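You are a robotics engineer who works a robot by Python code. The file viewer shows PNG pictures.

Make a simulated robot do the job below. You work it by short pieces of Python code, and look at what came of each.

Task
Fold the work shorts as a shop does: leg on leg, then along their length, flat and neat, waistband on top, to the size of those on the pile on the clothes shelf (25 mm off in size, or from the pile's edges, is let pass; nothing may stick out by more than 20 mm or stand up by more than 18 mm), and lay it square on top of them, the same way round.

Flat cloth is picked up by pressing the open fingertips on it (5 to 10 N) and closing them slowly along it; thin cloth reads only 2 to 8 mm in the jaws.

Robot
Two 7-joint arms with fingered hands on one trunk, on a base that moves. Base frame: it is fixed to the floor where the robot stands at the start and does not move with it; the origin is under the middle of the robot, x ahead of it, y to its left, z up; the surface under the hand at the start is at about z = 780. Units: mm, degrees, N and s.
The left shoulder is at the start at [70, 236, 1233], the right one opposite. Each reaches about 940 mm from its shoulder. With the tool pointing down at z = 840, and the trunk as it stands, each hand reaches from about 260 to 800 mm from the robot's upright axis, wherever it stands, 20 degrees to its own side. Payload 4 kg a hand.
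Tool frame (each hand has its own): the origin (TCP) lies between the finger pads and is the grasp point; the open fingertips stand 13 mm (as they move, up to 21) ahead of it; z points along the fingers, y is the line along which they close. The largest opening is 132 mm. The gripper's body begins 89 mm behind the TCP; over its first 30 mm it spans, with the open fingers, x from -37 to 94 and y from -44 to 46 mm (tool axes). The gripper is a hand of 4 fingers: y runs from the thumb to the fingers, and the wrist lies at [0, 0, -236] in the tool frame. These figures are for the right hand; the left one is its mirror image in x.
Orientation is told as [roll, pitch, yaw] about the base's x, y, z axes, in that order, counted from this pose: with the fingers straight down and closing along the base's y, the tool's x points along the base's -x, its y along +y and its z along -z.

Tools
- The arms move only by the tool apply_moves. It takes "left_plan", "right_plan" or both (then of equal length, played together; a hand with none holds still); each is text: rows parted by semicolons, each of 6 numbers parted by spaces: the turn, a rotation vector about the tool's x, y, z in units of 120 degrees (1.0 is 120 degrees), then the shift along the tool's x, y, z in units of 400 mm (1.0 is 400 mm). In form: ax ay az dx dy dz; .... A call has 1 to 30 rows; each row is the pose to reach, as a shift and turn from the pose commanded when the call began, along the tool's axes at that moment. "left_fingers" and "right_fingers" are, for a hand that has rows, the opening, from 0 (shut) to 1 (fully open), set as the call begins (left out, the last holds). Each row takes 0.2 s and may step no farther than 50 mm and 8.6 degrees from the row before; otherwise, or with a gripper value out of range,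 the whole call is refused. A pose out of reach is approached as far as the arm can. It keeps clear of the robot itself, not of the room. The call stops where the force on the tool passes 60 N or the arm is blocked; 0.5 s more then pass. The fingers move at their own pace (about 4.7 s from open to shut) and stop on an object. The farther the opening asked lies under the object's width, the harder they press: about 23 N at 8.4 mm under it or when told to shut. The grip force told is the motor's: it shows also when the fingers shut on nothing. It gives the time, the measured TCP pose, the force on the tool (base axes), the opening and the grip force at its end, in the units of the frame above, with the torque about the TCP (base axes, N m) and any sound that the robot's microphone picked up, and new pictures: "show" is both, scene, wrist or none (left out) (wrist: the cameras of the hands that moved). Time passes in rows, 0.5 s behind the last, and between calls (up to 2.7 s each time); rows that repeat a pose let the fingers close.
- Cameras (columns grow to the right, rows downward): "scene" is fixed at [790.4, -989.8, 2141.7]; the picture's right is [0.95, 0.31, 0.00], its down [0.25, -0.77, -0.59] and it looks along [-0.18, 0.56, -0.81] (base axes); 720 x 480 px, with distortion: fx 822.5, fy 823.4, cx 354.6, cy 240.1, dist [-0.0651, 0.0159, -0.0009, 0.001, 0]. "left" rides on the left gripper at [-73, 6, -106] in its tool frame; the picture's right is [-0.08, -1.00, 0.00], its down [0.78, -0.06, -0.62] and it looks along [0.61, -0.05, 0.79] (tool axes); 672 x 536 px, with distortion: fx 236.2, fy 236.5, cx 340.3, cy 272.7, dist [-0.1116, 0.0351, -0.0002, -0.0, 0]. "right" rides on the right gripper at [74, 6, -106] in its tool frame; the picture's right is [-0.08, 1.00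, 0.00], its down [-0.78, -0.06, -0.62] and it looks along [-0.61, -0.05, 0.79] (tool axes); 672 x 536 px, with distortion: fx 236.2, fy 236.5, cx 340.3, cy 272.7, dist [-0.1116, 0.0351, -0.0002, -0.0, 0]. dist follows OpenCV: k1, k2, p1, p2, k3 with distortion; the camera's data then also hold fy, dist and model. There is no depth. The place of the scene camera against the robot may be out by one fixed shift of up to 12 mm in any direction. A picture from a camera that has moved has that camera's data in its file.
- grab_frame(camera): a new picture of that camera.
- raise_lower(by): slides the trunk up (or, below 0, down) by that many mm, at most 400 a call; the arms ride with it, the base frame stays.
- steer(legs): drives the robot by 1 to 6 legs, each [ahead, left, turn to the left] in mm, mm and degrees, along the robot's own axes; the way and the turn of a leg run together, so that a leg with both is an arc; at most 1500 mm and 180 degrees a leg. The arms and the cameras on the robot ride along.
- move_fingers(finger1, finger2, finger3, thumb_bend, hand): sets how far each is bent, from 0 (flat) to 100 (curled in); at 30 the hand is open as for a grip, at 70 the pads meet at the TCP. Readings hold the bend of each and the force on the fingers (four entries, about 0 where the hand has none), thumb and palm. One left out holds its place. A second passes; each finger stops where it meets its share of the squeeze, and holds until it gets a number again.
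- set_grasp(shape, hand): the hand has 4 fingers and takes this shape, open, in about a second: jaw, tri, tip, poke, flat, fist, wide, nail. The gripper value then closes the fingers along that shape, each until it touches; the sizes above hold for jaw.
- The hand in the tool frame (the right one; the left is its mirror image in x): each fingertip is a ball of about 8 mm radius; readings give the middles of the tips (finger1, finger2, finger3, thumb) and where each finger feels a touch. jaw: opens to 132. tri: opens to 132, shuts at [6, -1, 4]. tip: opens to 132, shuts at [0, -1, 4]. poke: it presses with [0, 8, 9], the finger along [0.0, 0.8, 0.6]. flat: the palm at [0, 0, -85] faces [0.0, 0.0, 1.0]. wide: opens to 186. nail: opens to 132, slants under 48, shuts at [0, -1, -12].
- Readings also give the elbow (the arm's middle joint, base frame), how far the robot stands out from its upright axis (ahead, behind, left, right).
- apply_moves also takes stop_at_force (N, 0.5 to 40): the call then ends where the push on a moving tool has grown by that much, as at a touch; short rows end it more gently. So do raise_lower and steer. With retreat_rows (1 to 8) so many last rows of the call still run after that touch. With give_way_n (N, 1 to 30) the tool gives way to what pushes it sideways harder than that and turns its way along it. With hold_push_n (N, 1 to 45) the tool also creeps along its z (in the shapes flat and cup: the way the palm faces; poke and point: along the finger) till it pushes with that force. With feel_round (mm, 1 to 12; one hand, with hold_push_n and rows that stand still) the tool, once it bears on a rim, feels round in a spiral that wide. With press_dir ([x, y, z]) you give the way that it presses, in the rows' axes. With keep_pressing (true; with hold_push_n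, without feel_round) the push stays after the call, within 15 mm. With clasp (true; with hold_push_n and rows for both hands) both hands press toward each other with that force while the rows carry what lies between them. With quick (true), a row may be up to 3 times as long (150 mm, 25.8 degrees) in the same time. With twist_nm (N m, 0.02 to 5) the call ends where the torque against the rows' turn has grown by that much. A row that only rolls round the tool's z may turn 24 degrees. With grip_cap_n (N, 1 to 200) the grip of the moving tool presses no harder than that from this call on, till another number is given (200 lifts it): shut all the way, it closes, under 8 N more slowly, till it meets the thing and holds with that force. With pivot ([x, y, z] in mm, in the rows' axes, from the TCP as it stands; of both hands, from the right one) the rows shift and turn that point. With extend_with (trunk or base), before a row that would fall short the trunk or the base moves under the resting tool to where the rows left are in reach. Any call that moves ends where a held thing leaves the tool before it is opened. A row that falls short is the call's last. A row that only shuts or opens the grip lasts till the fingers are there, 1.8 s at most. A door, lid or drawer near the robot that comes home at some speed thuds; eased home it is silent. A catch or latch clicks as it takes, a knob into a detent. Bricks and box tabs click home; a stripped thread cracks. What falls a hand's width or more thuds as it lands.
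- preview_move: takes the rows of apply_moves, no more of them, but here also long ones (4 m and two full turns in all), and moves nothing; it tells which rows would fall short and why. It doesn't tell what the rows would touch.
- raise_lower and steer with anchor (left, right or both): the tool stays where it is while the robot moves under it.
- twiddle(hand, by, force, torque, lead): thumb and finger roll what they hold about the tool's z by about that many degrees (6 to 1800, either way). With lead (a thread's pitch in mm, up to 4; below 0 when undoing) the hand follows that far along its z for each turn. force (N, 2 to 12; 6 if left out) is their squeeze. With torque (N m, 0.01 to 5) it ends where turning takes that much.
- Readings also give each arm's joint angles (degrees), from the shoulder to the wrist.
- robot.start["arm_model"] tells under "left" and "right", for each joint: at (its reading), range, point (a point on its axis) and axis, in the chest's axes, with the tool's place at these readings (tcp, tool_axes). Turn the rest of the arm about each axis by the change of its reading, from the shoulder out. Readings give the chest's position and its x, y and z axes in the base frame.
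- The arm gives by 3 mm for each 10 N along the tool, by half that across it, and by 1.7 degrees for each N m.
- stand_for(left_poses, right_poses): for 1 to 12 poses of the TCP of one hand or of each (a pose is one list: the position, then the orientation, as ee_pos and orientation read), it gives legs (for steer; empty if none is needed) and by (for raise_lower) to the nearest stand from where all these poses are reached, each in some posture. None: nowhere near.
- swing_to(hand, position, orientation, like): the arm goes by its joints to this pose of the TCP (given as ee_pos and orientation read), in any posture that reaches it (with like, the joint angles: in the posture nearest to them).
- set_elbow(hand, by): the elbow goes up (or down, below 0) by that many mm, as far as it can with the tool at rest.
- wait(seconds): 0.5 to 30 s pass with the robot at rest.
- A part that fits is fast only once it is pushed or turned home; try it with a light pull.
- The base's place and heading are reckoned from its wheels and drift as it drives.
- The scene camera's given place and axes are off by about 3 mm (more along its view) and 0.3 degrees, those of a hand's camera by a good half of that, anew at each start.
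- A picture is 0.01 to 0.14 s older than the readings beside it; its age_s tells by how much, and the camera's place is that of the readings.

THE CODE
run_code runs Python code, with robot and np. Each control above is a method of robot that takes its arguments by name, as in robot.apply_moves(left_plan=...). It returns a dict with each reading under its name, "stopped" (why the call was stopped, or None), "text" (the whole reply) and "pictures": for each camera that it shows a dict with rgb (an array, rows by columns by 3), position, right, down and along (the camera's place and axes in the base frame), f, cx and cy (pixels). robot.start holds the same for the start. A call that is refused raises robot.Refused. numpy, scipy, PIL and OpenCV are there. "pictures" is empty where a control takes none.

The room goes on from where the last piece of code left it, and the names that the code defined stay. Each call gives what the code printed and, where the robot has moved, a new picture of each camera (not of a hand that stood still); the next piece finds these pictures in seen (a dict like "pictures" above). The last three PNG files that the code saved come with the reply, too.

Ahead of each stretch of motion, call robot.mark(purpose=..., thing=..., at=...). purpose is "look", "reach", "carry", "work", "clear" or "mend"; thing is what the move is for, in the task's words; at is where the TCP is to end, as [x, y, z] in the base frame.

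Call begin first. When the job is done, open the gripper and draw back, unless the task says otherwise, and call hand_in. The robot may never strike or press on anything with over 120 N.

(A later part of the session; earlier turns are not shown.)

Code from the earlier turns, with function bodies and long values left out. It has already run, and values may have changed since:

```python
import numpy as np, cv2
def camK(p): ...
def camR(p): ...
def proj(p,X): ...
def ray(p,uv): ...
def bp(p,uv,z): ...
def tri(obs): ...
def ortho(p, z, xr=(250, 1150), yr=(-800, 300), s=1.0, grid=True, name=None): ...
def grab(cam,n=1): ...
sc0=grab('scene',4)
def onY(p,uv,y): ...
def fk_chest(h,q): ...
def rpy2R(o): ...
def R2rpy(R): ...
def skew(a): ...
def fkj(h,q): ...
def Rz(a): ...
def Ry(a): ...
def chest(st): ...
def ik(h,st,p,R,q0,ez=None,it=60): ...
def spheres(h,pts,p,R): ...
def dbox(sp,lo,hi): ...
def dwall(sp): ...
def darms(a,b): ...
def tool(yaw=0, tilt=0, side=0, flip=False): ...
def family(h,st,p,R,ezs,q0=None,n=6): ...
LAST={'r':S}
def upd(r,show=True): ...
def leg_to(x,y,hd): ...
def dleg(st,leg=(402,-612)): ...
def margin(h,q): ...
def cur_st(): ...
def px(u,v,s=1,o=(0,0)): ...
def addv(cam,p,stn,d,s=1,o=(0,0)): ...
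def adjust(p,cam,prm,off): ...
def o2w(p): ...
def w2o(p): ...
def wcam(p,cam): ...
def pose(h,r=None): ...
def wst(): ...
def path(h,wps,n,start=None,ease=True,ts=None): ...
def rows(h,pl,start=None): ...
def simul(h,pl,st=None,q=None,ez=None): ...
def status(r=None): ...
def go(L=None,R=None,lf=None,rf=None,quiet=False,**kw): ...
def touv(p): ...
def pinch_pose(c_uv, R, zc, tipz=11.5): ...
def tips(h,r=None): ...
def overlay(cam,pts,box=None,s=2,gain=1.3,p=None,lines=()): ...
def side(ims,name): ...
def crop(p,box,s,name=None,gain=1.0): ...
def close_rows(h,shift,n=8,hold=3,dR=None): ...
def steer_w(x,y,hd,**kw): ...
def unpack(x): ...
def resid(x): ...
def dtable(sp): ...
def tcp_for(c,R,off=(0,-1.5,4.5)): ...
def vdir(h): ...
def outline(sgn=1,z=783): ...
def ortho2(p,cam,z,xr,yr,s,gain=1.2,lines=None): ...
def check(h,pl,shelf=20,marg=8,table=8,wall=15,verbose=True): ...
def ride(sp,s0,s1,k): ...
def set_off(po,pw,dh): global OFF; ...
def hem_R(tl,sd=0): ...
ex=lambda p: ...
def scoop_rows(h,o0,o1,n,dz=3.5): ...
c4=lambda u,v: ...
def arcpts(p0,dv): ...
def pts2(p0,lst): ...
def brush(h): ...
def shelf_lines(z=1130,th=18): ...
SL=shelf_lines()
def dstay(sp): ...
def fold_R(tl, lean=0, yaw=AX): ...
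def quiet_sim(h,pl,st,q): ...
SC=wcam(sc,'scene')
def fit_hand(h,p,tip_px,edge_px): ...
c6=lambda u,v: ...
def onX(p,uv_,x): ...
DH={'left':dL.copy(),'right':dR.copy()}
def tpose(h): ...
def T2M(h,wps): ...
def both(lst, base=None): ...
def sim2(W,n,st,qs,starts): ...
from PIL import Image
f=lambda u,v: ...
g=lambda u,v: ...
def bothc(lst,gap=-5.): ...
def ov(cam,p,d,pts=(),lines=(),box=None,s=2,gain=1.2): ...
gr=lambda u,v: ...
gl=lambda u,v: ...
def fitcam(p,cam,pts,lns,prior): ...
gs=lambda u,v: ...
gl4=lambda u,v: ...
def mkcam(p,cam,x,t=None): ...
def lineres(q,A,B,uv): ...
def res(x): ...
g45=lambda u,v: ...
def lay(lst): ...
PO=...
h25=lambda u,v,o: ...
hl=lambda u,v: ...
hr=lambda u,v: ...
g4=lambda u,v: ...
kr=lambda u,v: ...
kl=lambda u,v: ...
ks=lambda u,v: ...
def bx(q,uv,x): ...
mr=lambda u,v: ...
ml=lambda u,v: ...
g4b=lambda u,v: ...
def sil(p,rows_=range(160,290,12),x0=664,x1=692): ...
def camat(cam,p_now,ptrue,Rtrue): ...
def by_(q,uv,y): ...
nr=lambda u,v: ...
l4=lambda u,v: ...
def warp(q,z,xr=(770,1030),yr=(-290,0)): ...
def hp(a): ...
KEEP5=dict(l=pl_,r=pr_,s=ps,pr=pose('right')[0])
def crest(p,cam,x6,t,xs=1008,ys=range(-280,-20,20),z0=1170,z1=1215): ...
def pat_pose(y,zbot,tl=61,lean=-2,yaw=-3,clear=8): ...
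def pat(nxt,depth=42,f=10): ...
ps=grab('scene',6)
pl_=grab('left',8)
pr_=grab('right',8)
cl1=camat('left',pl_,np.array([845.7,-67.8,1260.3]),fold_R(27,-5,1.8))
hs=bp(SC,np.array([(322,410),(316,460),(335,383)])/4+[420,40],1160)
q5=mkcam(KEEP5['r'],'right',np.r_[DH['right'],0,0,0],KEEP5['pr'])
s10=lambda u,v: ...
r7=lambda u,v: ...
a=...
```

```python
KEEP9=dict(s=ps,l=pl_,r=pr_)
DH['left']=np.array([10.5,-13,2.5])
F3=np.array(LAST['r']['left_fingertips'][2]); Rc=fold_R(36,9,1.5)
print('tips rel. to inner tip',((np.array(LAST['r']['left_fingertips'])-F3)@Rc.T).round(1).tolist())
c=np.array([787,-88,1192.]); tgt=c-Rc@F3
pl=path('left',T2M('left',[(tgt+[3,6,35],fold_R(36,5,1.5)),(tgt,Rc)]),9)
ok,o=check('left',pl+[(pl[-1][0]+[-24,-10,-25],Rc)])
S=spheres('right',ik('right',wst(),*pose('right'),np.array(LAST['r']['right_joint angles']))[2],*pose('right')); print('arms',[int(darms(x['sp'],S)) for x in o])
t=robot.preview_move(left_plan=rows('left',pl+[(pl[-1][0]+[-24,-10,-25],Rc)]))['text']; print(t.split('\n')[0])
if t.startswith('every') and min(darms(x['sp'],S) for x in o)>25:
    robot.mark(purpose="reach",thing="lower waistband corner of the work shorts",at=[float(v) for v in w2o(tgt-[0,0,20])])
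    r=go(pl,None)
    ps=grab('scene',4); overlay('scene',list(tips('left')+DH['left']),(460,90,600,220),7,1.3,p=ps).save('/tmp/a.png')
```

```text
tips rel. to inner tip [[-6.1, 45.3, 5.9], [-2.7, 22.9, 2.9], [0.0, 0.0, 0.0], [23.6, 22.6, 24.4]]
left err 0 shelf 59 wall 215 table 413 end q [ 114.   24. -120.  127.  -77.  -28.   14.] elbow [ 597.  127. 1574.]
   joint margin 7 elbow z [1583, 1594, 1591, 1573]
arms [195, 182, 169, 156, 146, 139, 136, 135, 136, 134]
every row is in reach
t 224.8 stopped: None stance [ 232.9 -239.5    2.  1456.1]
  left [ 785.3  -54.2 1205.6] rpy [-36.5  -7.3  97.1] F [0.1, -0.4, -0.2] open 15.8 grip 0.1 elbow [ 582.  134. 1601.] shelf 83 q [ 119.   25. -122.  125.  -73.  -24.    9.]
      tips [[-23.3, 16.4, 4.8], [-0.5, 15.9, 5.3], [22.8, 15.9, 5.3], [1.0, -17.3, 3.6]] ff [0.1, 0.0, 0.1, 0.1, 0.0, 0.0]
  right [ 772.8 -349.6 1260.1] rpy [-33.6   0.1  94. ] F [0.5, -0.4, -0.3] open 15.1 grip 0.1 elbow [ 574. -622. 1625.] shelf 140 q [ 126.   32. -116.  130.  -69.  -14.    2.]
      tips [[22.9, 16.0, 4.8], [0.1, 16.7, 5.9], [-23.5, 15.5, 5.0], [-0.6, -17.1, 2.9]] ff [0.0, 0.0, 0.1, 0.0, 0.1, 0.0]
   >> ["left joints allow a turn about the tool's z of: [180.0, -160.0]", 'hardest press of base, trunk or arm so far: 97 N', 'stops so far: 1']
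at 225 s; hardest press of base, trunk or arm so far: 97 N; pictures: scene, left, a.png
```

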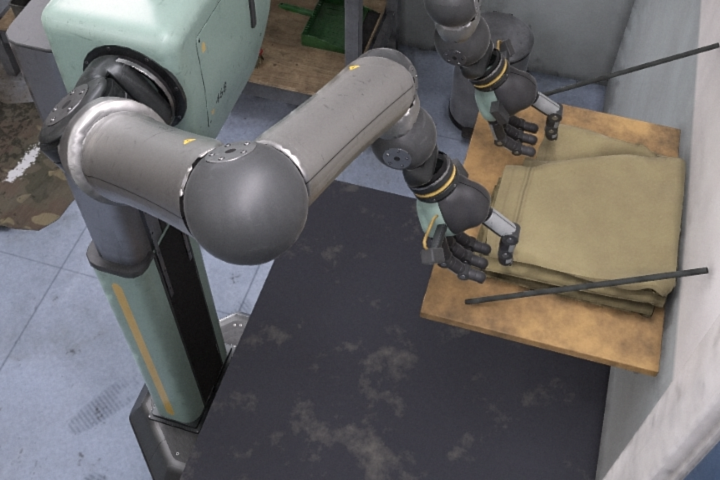

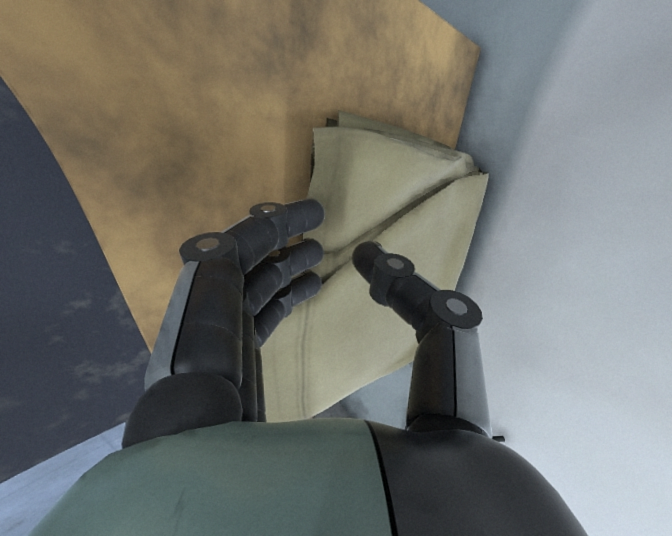

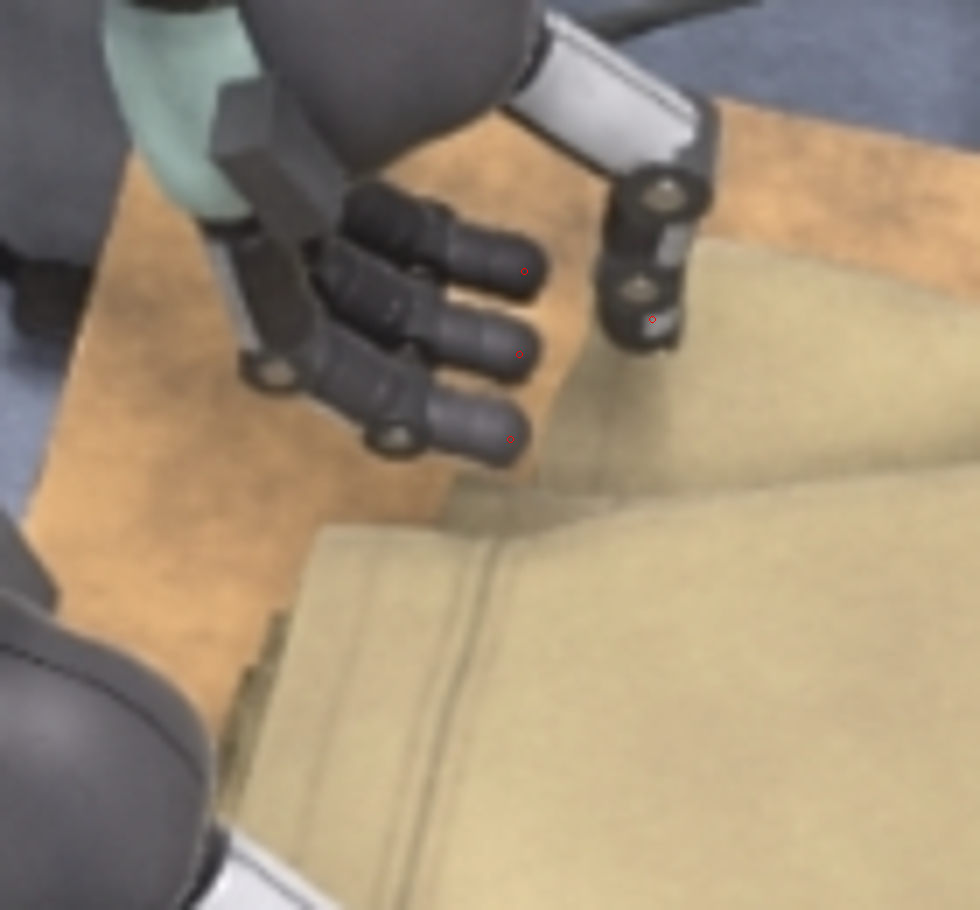

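```python
p,R=pose('left')
pl=[(p+np.array([2.5*min(1,d/10),-2.5*min(1,d/10),-d],float),R) for d in np.linspace(5,29,6)]
r=go(pl,None,stop_at_force=4)
print((tips('left')+DH['left']).round(1)); print([l for l in r['text'].split('\n') if l.startswith('left_touch')])
ps=grab('scene',4); crop(ps,(460,90,600,220),7,None,1.3).save('/tmp/a.png')
```

```text
t 226.5 stopped: stopped in row 6 (left hand): the force on the tool changed by as much as was asked; the commanded pose now lies on the row's line, as far along as the tool got stance [ 232.9 -239.5    2.  1456.1]
  left [ 786.7  -56.7 1186.6] rpy [-36.4  -7.2  97. ] F [-0.2, 0.3, 2.2] open 15.8 grip 0.1 elbow [ 589.  130. 1587.] shelf 65 q [ 116.   24. -123.  123.  -72.  -26.    9.]
      tips [[-23.3, 16.4, 4.8], [-0.5, 15.9, 5.3], [23.1, 14.7, 5.6], [1.0, -17.3, 3.6]] ff [0.1, 0.1, 0.1, 0.1, 0.1, 0.1]
  right [ 772.7 -349.4 1260.1] rpy [-33.6   0.1  94. ] F [0.0, -0.4, 0.0] open 15.1 grip 0.0 elbow [ 574. -623. 1625.] shelf 140 q [ 126.   32. -116.  129.  -69.  -14.    2.]
      tips [[22.9, 16.0, 4.8], [0.1, 16.7, 5.9], [-23.5, 15.5, 5.0], [-0.6, -17.1, 2.9]] ff [0.0, 0.1, 0.0, 0.1, 0.0, 0.1]
   >> ["left joints allow a turn about the tool's z of: [180.0, -160.0]", 'hardest press of base, trunk or arm so far: 97 N', 'stops so far: 1', "stopped in row 6 (left hand): the force on the tool changed by as much as was asked; the commanded pose now lies on the row's line, as far along as the tool got"]
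[[ 783.9  -46.4 1178.5]
 [ 787.3  -68.7 1175.6]
 [ 791.3  -91.9 1173.1]
 [ 813.4  -69.7 1196.3]]
[]
at 227 s; hardest press of base, trunk or arm so far: 97 N; pictures: scene, left, a.png
```

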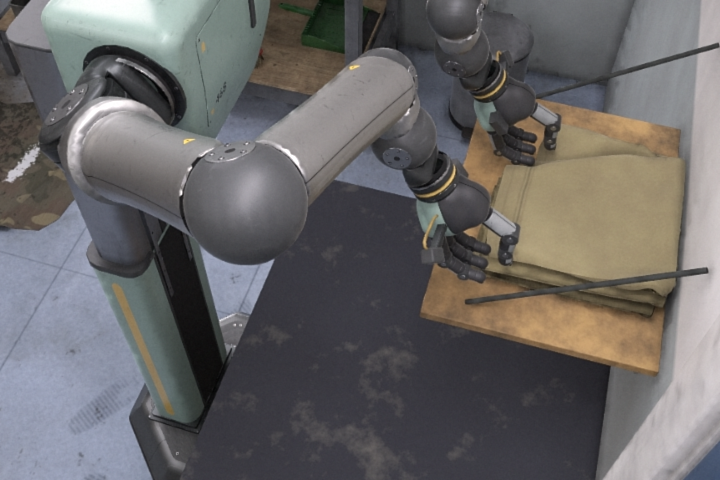

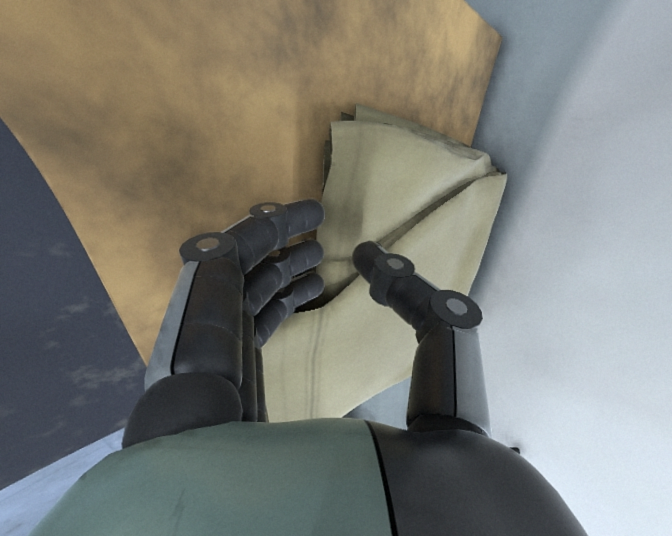

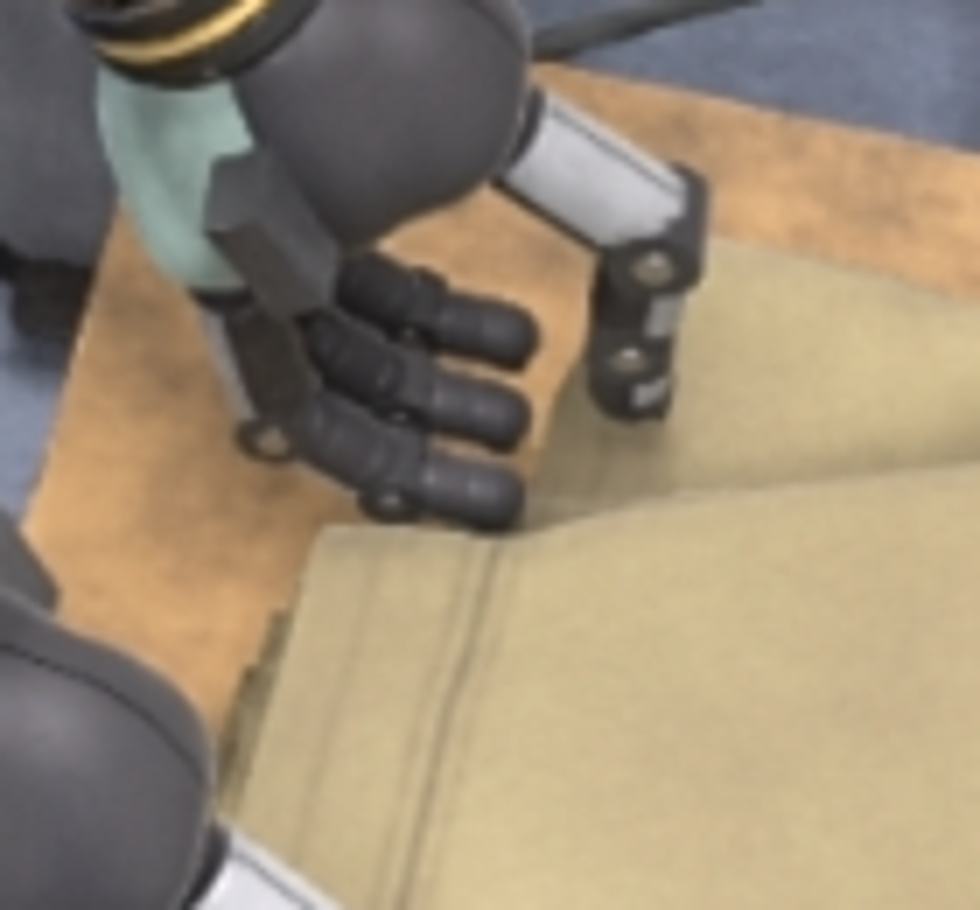

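```python
p,R=pose('left'); pd=[float(v) for v in R.T@np.array([0,0,-1.])]
pl=[(p+np.array([-20,-9,0.])*s,R) for s in (0,0.06,0.2,0.36,0.52,0.68,0.83,0.94,1)]
robot.mark(purpose="work",thing="lower waistband corner of the work shorts",at=[float(v) for v in w2o(tpose('left')[0]+[-20,-9,0])])
r=go(pl,None,hold_push_n=5,press_dir=pd)
print((tips('left')+DH['left']).round(1))
ps=grab('scene',4); crop(ps,(460,90,700,330),4.5,None,1.3).save('/tmp/a.png')
crop(grab('left',4),(220,90,520,420),3.3,None,1.5).save('/tmp/c.png')
```

```text
t 228.8 stopped: None stance [ 232.9 -239.5    2.  1456.3]
  left [ 768.5  -64.5 1185.4] rpy [-36.7  -7.1  97.2] F [3.3, 1.4, 5.8] open 15.5 grip 0.1 elbow [ 593.  119. 1589.] shelf 63 q [ 116.   23. -122.  126.  -75.  -26.   15.]
      tips [[-23.3, 16.4, 4.8], [-0.5, 15.9, 5.3], [23.4, 14.4, 5.0], [1.0, -17.3, 3.6]] ff [0.0, 0.0, 0.1, 0.0, 0.0, 0.0]
  right [ 772.4 -349.2 1260.5] rpy [-33.7   0.1  94. ] F [0.4, -0.4, -0.2] open 15.1 grip 0.0 elbow [ 574. -623. 1625.] shelf 140 q [ 126.   32. -116.  130.  -69.  -14.    2.]
      tips [[22.9, 16.0, 4.8], [0.1, 16.7, 5.9], [-23.5, 15.5, 5.0], [-0.6, -17.1, 2.9]] ff [0.1, 0.0, 0.0, 0.0, 0.0, 0.0]
   >> ["left joints allow a turn about the tool's z of: [190.0, -160.0]", 'hardest press of base, trunk or arm so far: 97 N', 'stops so far: 1']
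[[ 765.7  -54.2 1177.2]
 [ 769.2  -76.5 1174.3]
 [ 773.2 -100.1 1172.5]
 [ 795.1  -77.4 1195.2]]
at 229 s; hardest press of base, trunk or arm so far: 97 N; pictures: scene, left, a.png, c.png
```

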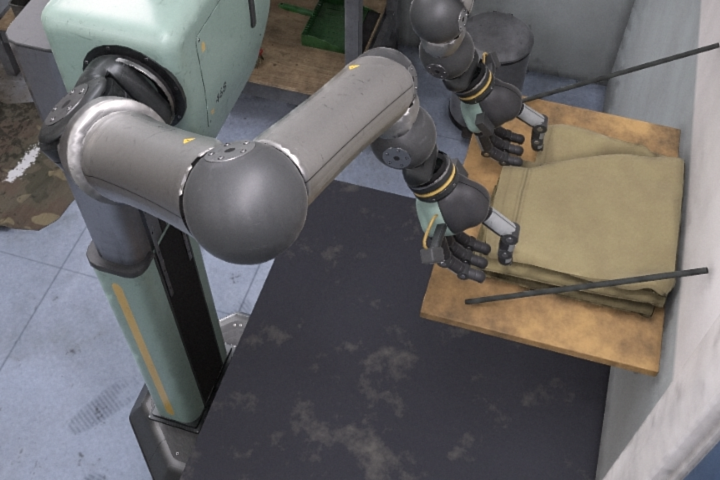

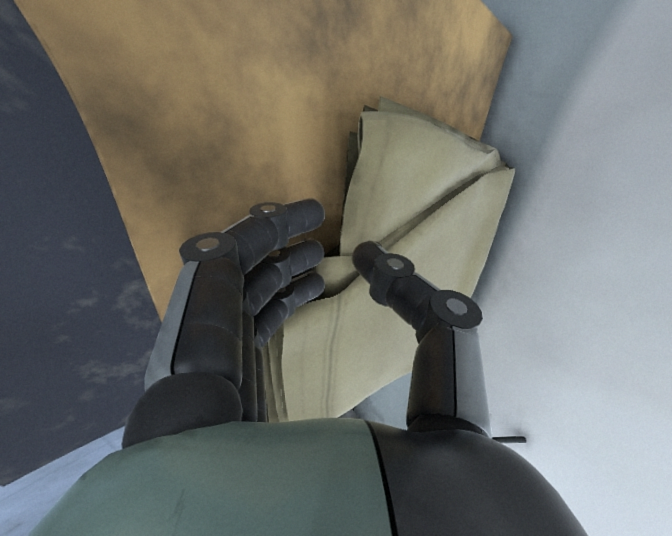

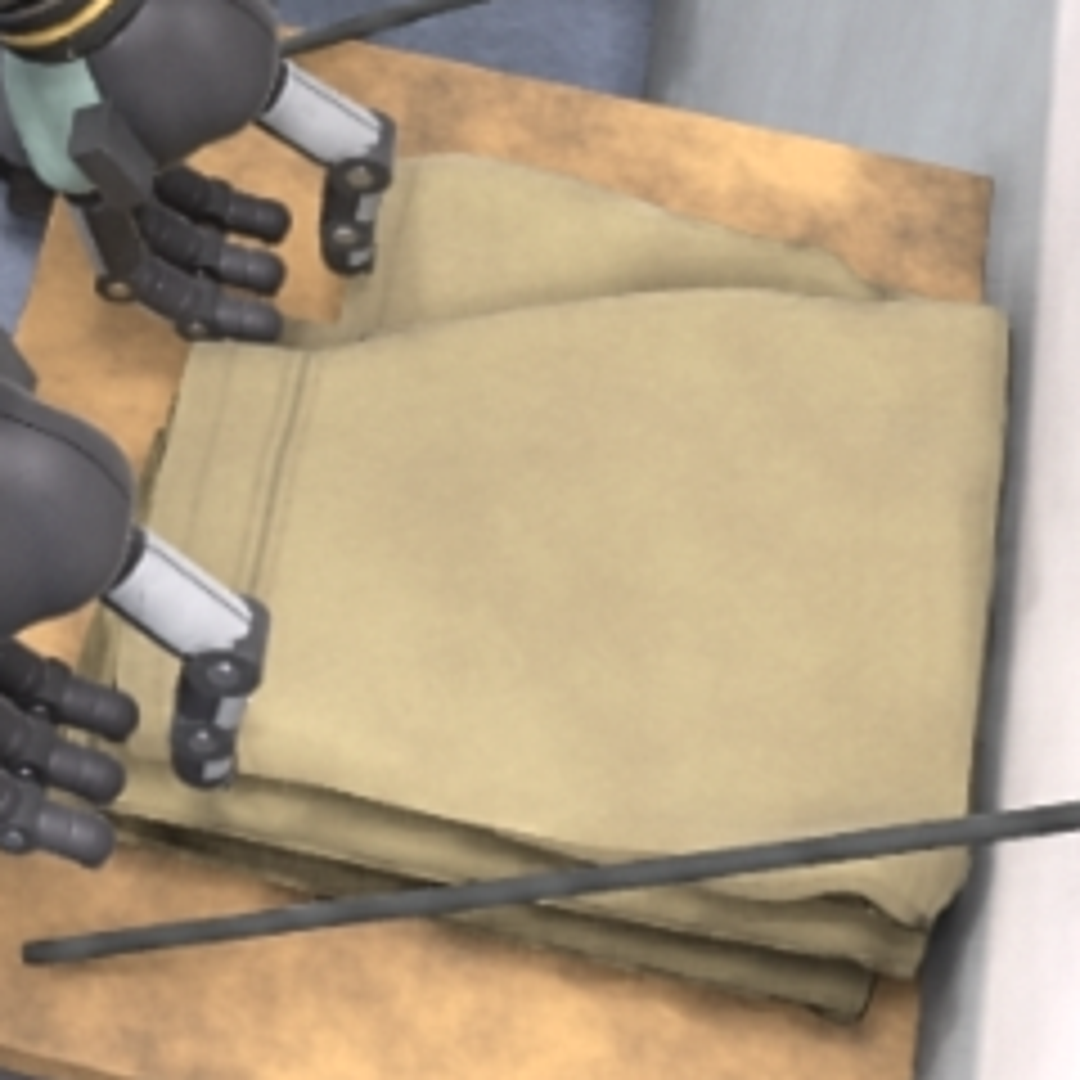

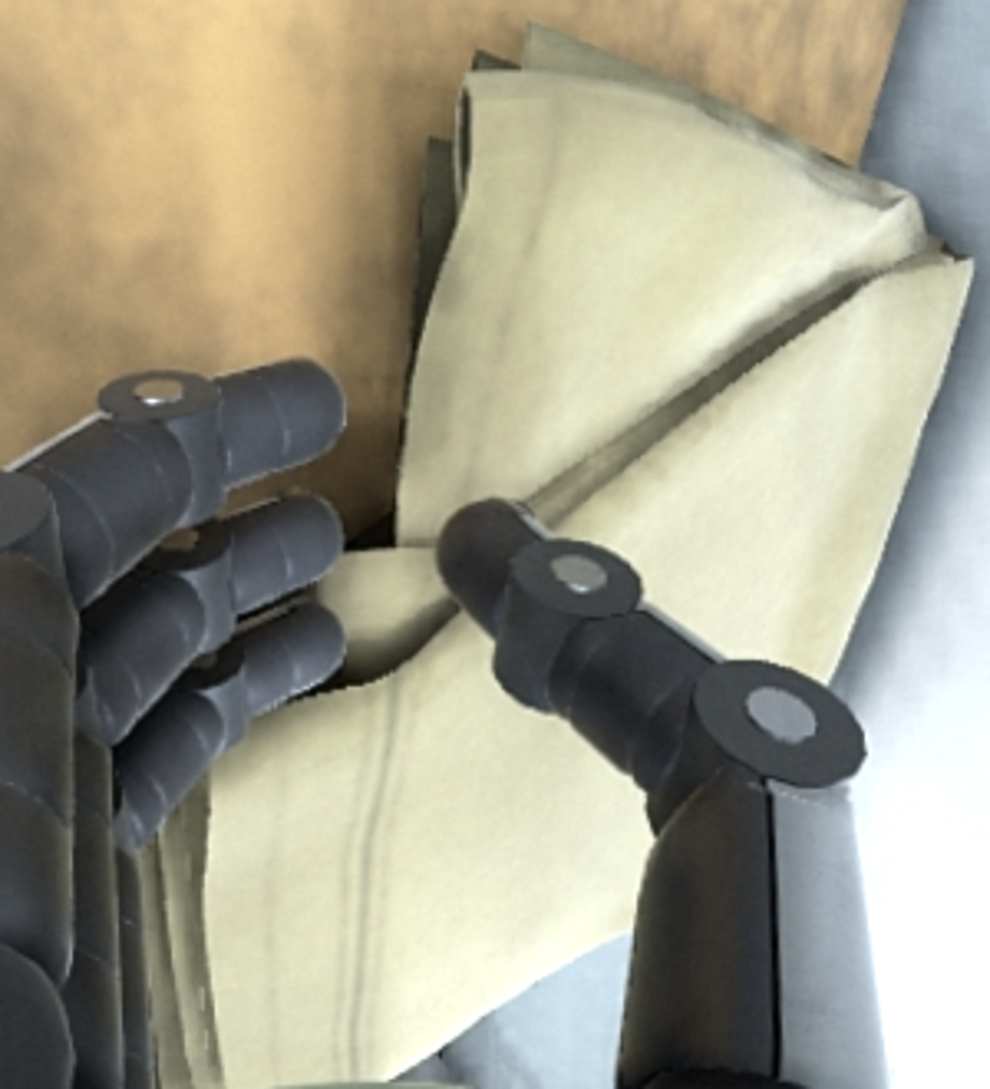

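```python
pl_=grab('left',8); ql=mkcam(pl_,'left',np.r_[DH['left']+[-2.5,1.5,0],0,0,0])
c33=lambda u,v:(np.array([u,v],float)+0.5)/3.3-0.5+[220,90]
for nm,pts,z in (('lower seam',[(312,580),(345,549),(395,547),(435,547)],1165),('top edge',[(250,712),(330,688),(390,678),(450,620)],1168),('top front',[(210,770),(205,880)],1165),('hem',[(465,73),(462,200),(420,340),(398,480),(395,545)],1167)):
    print(nm,bp(ql,[c33(*a) for a in pts],z)[:,:2].round().tolist())
crop(pl_,(270,225,370,325),10,None,2.4).save('/tmp/c.png')
```

```text
lower seam [[775.0, -92.0], [782.0, -87.0], [794.0, -89.0], [806.0, -91.0]]
top edge [[760.0, -117.0], [779.0, -117.0], [795.0, -120.0], [810.0, -109.0]]
top front [[753.0, -131.0], [751.0, -162.0]]
hem [[796.0, -3.0], [799.0, -23.0], [793.0, -47.0], [792.0, -73.0], [793.0, -87.0]]
at 229 s; hardest press of base, trunk or arm so far: 97 N; pictures: c.png
```

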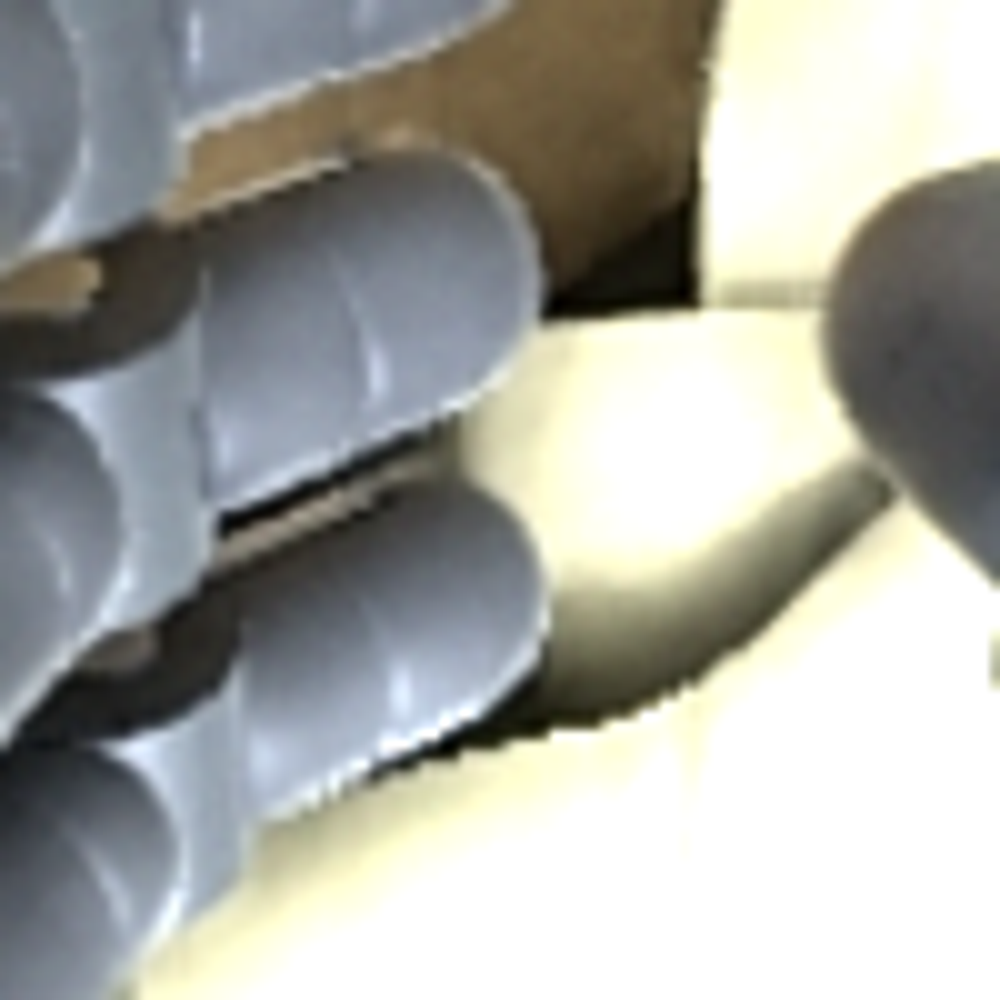

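```python
p,R=pose('left')
pl=path('left',[(p+[2,3,12],R),(p+[16,7,22],R)],4)
r=go(pl,None)
print((tips('left')+DH['left']).round(1))
ps=grab('scene',6)
a=crop(KEEP9['s'],(490,125,570,185),8,None,1.3); b=crop(ps,(490,125,570,185),8,None,1.3)
I=Image.new('RGB',(1280,480)); I.paste(a,(0,0)); I.paste(b,(640,0)); I.save('/tmp/a.png')
ortho2(ps,'scene',1166,(730,900),(-160,20),5,lines=[PO]).save('/tmp/b.png')
```

```text
t 230.0 stopped: None stance [ 232.8 -239.5    2.  1456.6]
  left [ 783.2  -58.1 1205.9] rpy [-36.3  -7.3  96.9] F [-0.4, -0.2, -0.4] open 15.8 grip 0.0 elbow [ 579.  124. 1612.] shelf 84 q [ 121.   23. -124.  125.  -71.  -22.   10.]
      tips [[-23.3, 16.4, 4.8], [-0.5, 15.9, 5.3], [23.0, 17.4, 5.6], [1.0, -17.3, 3.6]] ff [0.0, 0.0, 0.0, 0.1, 0.0, 0.1]
  right [ 772.6 -349.3 1260.3] rpy [-33.7   0.1  94. ] F [0.2, -0.4, 0.1] open 15.1 grip 0.1 elbow [ 574. -623. 1625.] shelf 140 q [ 126.   32. -116.  130.  -69.  -14.    2.]
      tips [[22.9, 16.0, 4.8], [0.1, 16.7, 5.9], [-23.5, 15.5, 5.0], [-0.6, -17.1, 2.9]] ff [0.0, 0.0, 0.0, 0.0, 0.0, 0.1]
   >> ["left joints allow a turn about the tool's z of: [180.0, -160.0]", 'hardest press of base, trunk or arm so far: 97 N', 'stops so far: 1']
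[[ 780.4  -47.7 1197.9]
 [ 783.8  -70.1 1194.9]
 [ 785.6  -93.2 1190.8]
 [ 809.9  -71.1 1215.6]]
at 230 s; hardest press of base, trunk or arm so far: 97 N; pictures: scene, left, a.png, b.png
```

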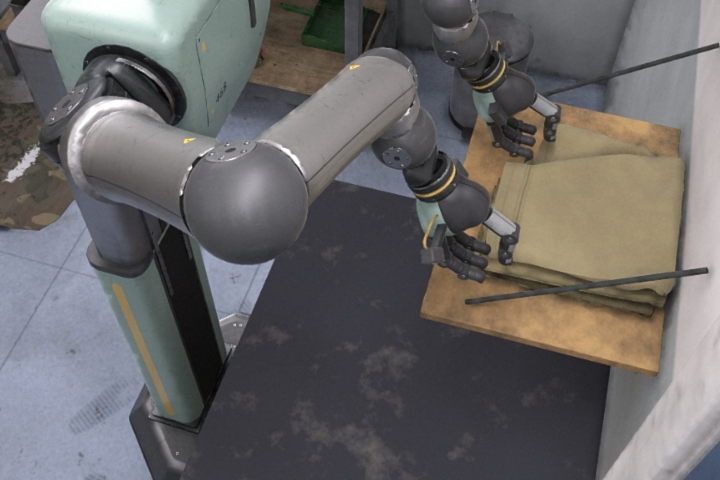

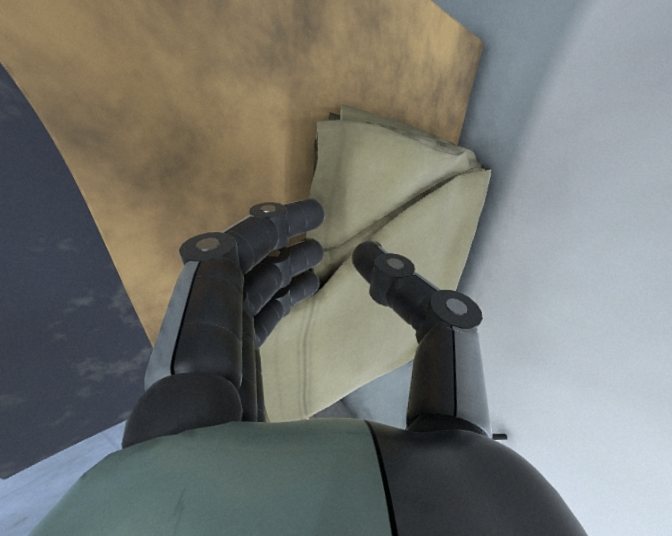

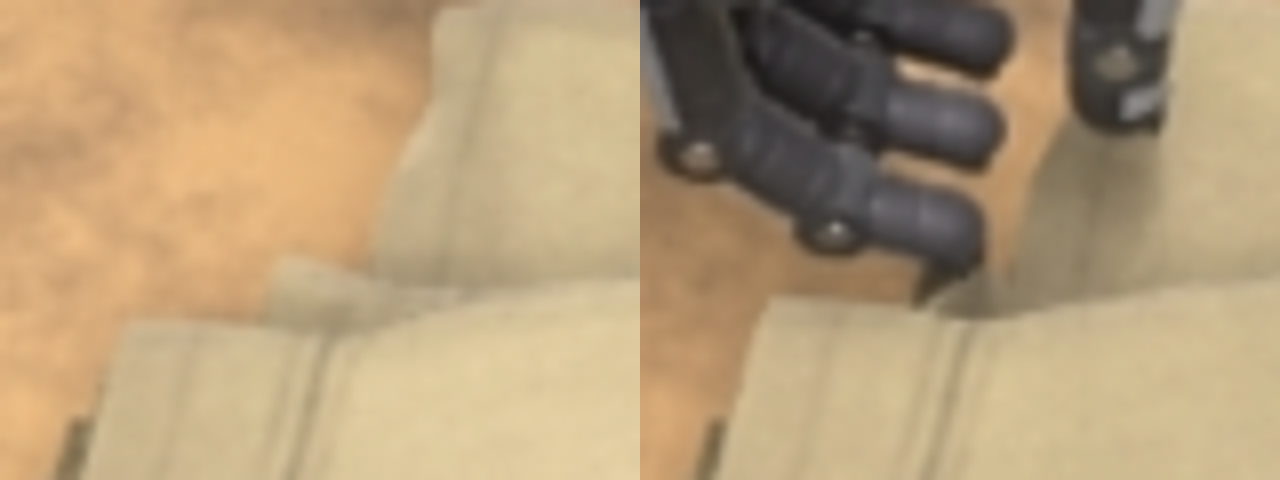

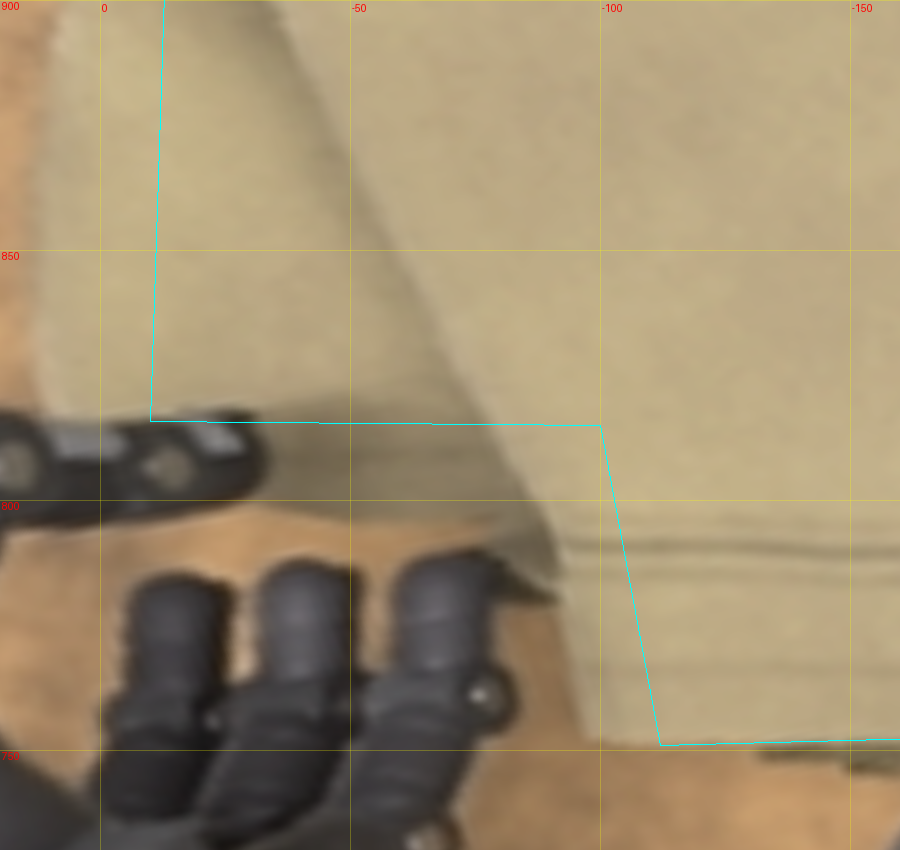

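```python
pl_=grab('left',8); pr_=grab('right',8)
crop(pl_,(240,190,400,370),6,None,2.0).save('/tmp/c.png')
a=crop(KEEP9['r'],(320,320,430,400),7,None,1.5); b=crop(pr_,(320,320,430,400),7,None,1.5)
I=Image.new('RGB',(1540,560)); I.paste(a,(0,0)); I.paste(b,(770,0)); I.save('/tmp/b.png')
crop(grab('scene',10),(495,135,555,180),16,None,1.6).save('/tmp/a.png')
```

```text
at 230 s; hardest press of base, trunk or arm so far: 97 N; pictures: c.png, b.png, a.png
```

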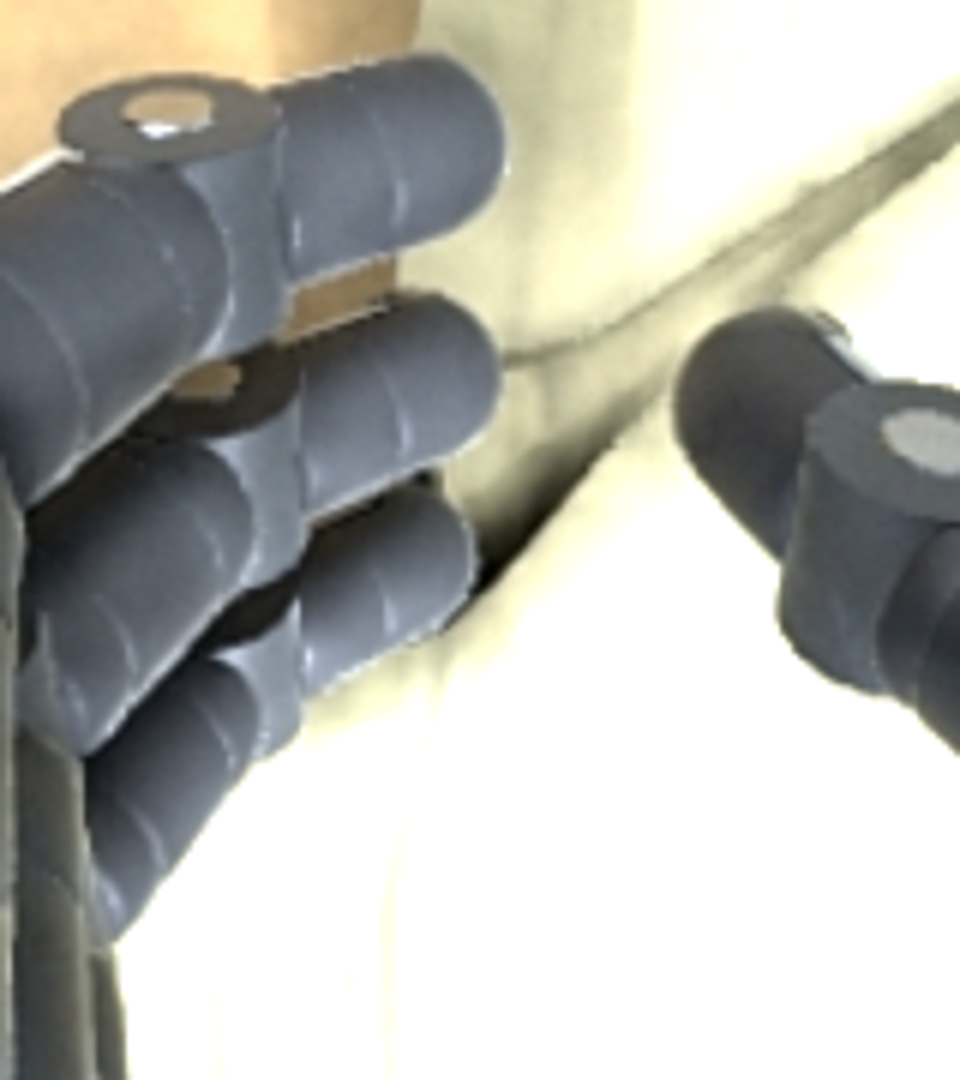

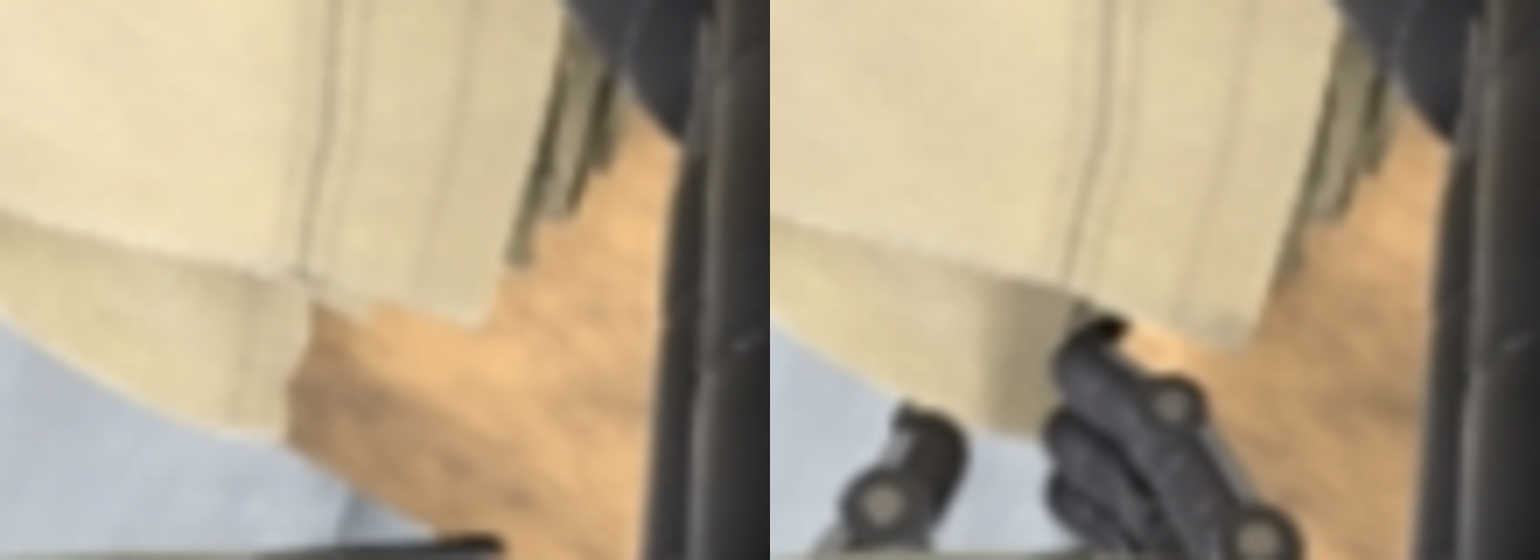

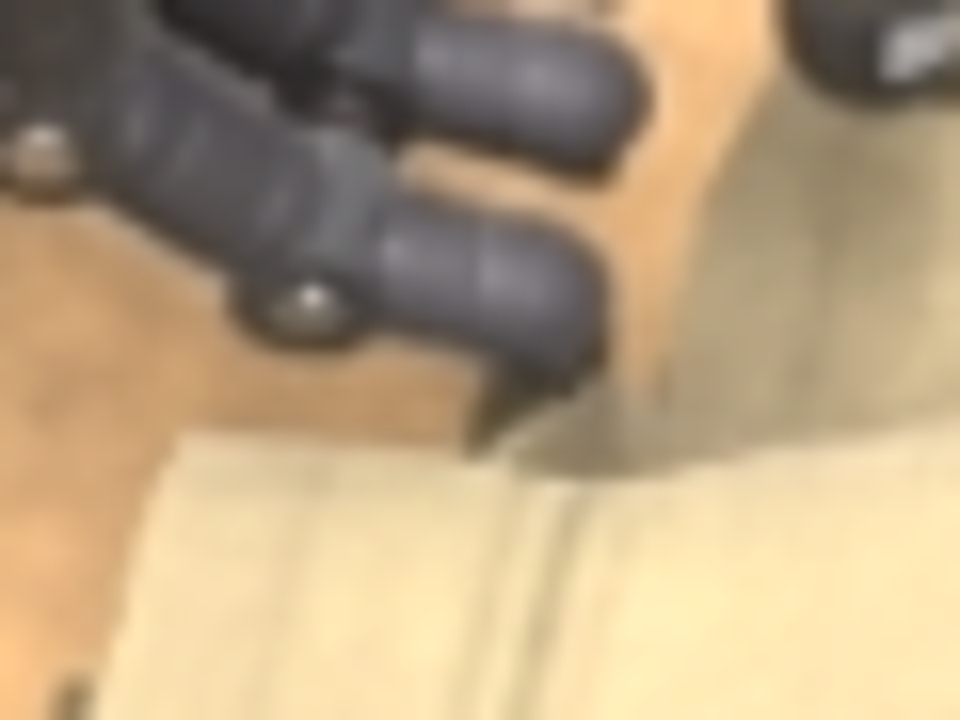

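```python
p,R=pose('left')
robot.mark(purpose="mend",thing="lower waistband corner of the work shorts",at=[float(v) for v in w2o(tpose('left')[0]+[-20,0,8])])
pl=path('left',[(p+[-12,2,0],R),(p+[-20,2,8],R)],4)
r=go(pl,None)
ps=grab('scene',8); pl_=grab('left',6)
a=crop(KEEP9['s'],(490,125,570,185),8,None,1.3); b=crop(ps,(490,125,570,185),8,None,1.3)
I=Image.new('RGB',(1280,480)); I.paste(a,(0,0)); I.paste(b,(640,0)); I.save('/tmp/a.png')
crop(pl_,(240,90,520,420),3.3,None,1.5).save('/tmp/c.png')
```

```text
t 231.2 stopped: None stance [ 232.9 -239.5    2.  1456.6]
  left [ 762.7  -56.2 1213.8] rpy [-36.4  -7.3  96.9] F [-0.1, -0.1, -0.4] open 15.8 grip 0.0 elbow [ 574.  126. 1620.] shelf 92 q [ 123.   24. -124.  129.  -73.  -22.   14.]
      tips [[-23.3, 16.4, 4.8], [-0.5, 15.9, 5.3], [23.0, 17.4, 5.6], [1.0, -17.3, 3.6]] ff [0.0, 0.0, 0.0, 0.0, 0.0, 0.1]
  right [ 772.2 -349.7 1260.7] rpy [-33.7   0.1  94. ] F [0.0, -0.2, 0.0] open 15.1 grip 0.1 elbow [ 574. -623. 1625.] shelf 141 q [ 126.   32. -116.  129.  -69.  -14.    2.]
      tips [[22.9, 16.0, 4.8], [0.1, 16.7, 5.9], [-23.5, 15.5, 5.0], [-0.6, -17.1, 2.9]] ff [0.1, 0.0, 0.1, 0.0, 0.0, 0.0]
   >> ["left joints allow a turn about the tool's z of: [190.0, -160.0]", 'hardest press of base, trunk or arm so far: 97 N', 'stops so far: 1']
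at 231 s; hardest press of base, trunk or arm so far: 97 N; pictures: scene, left, a.png, c.png
```

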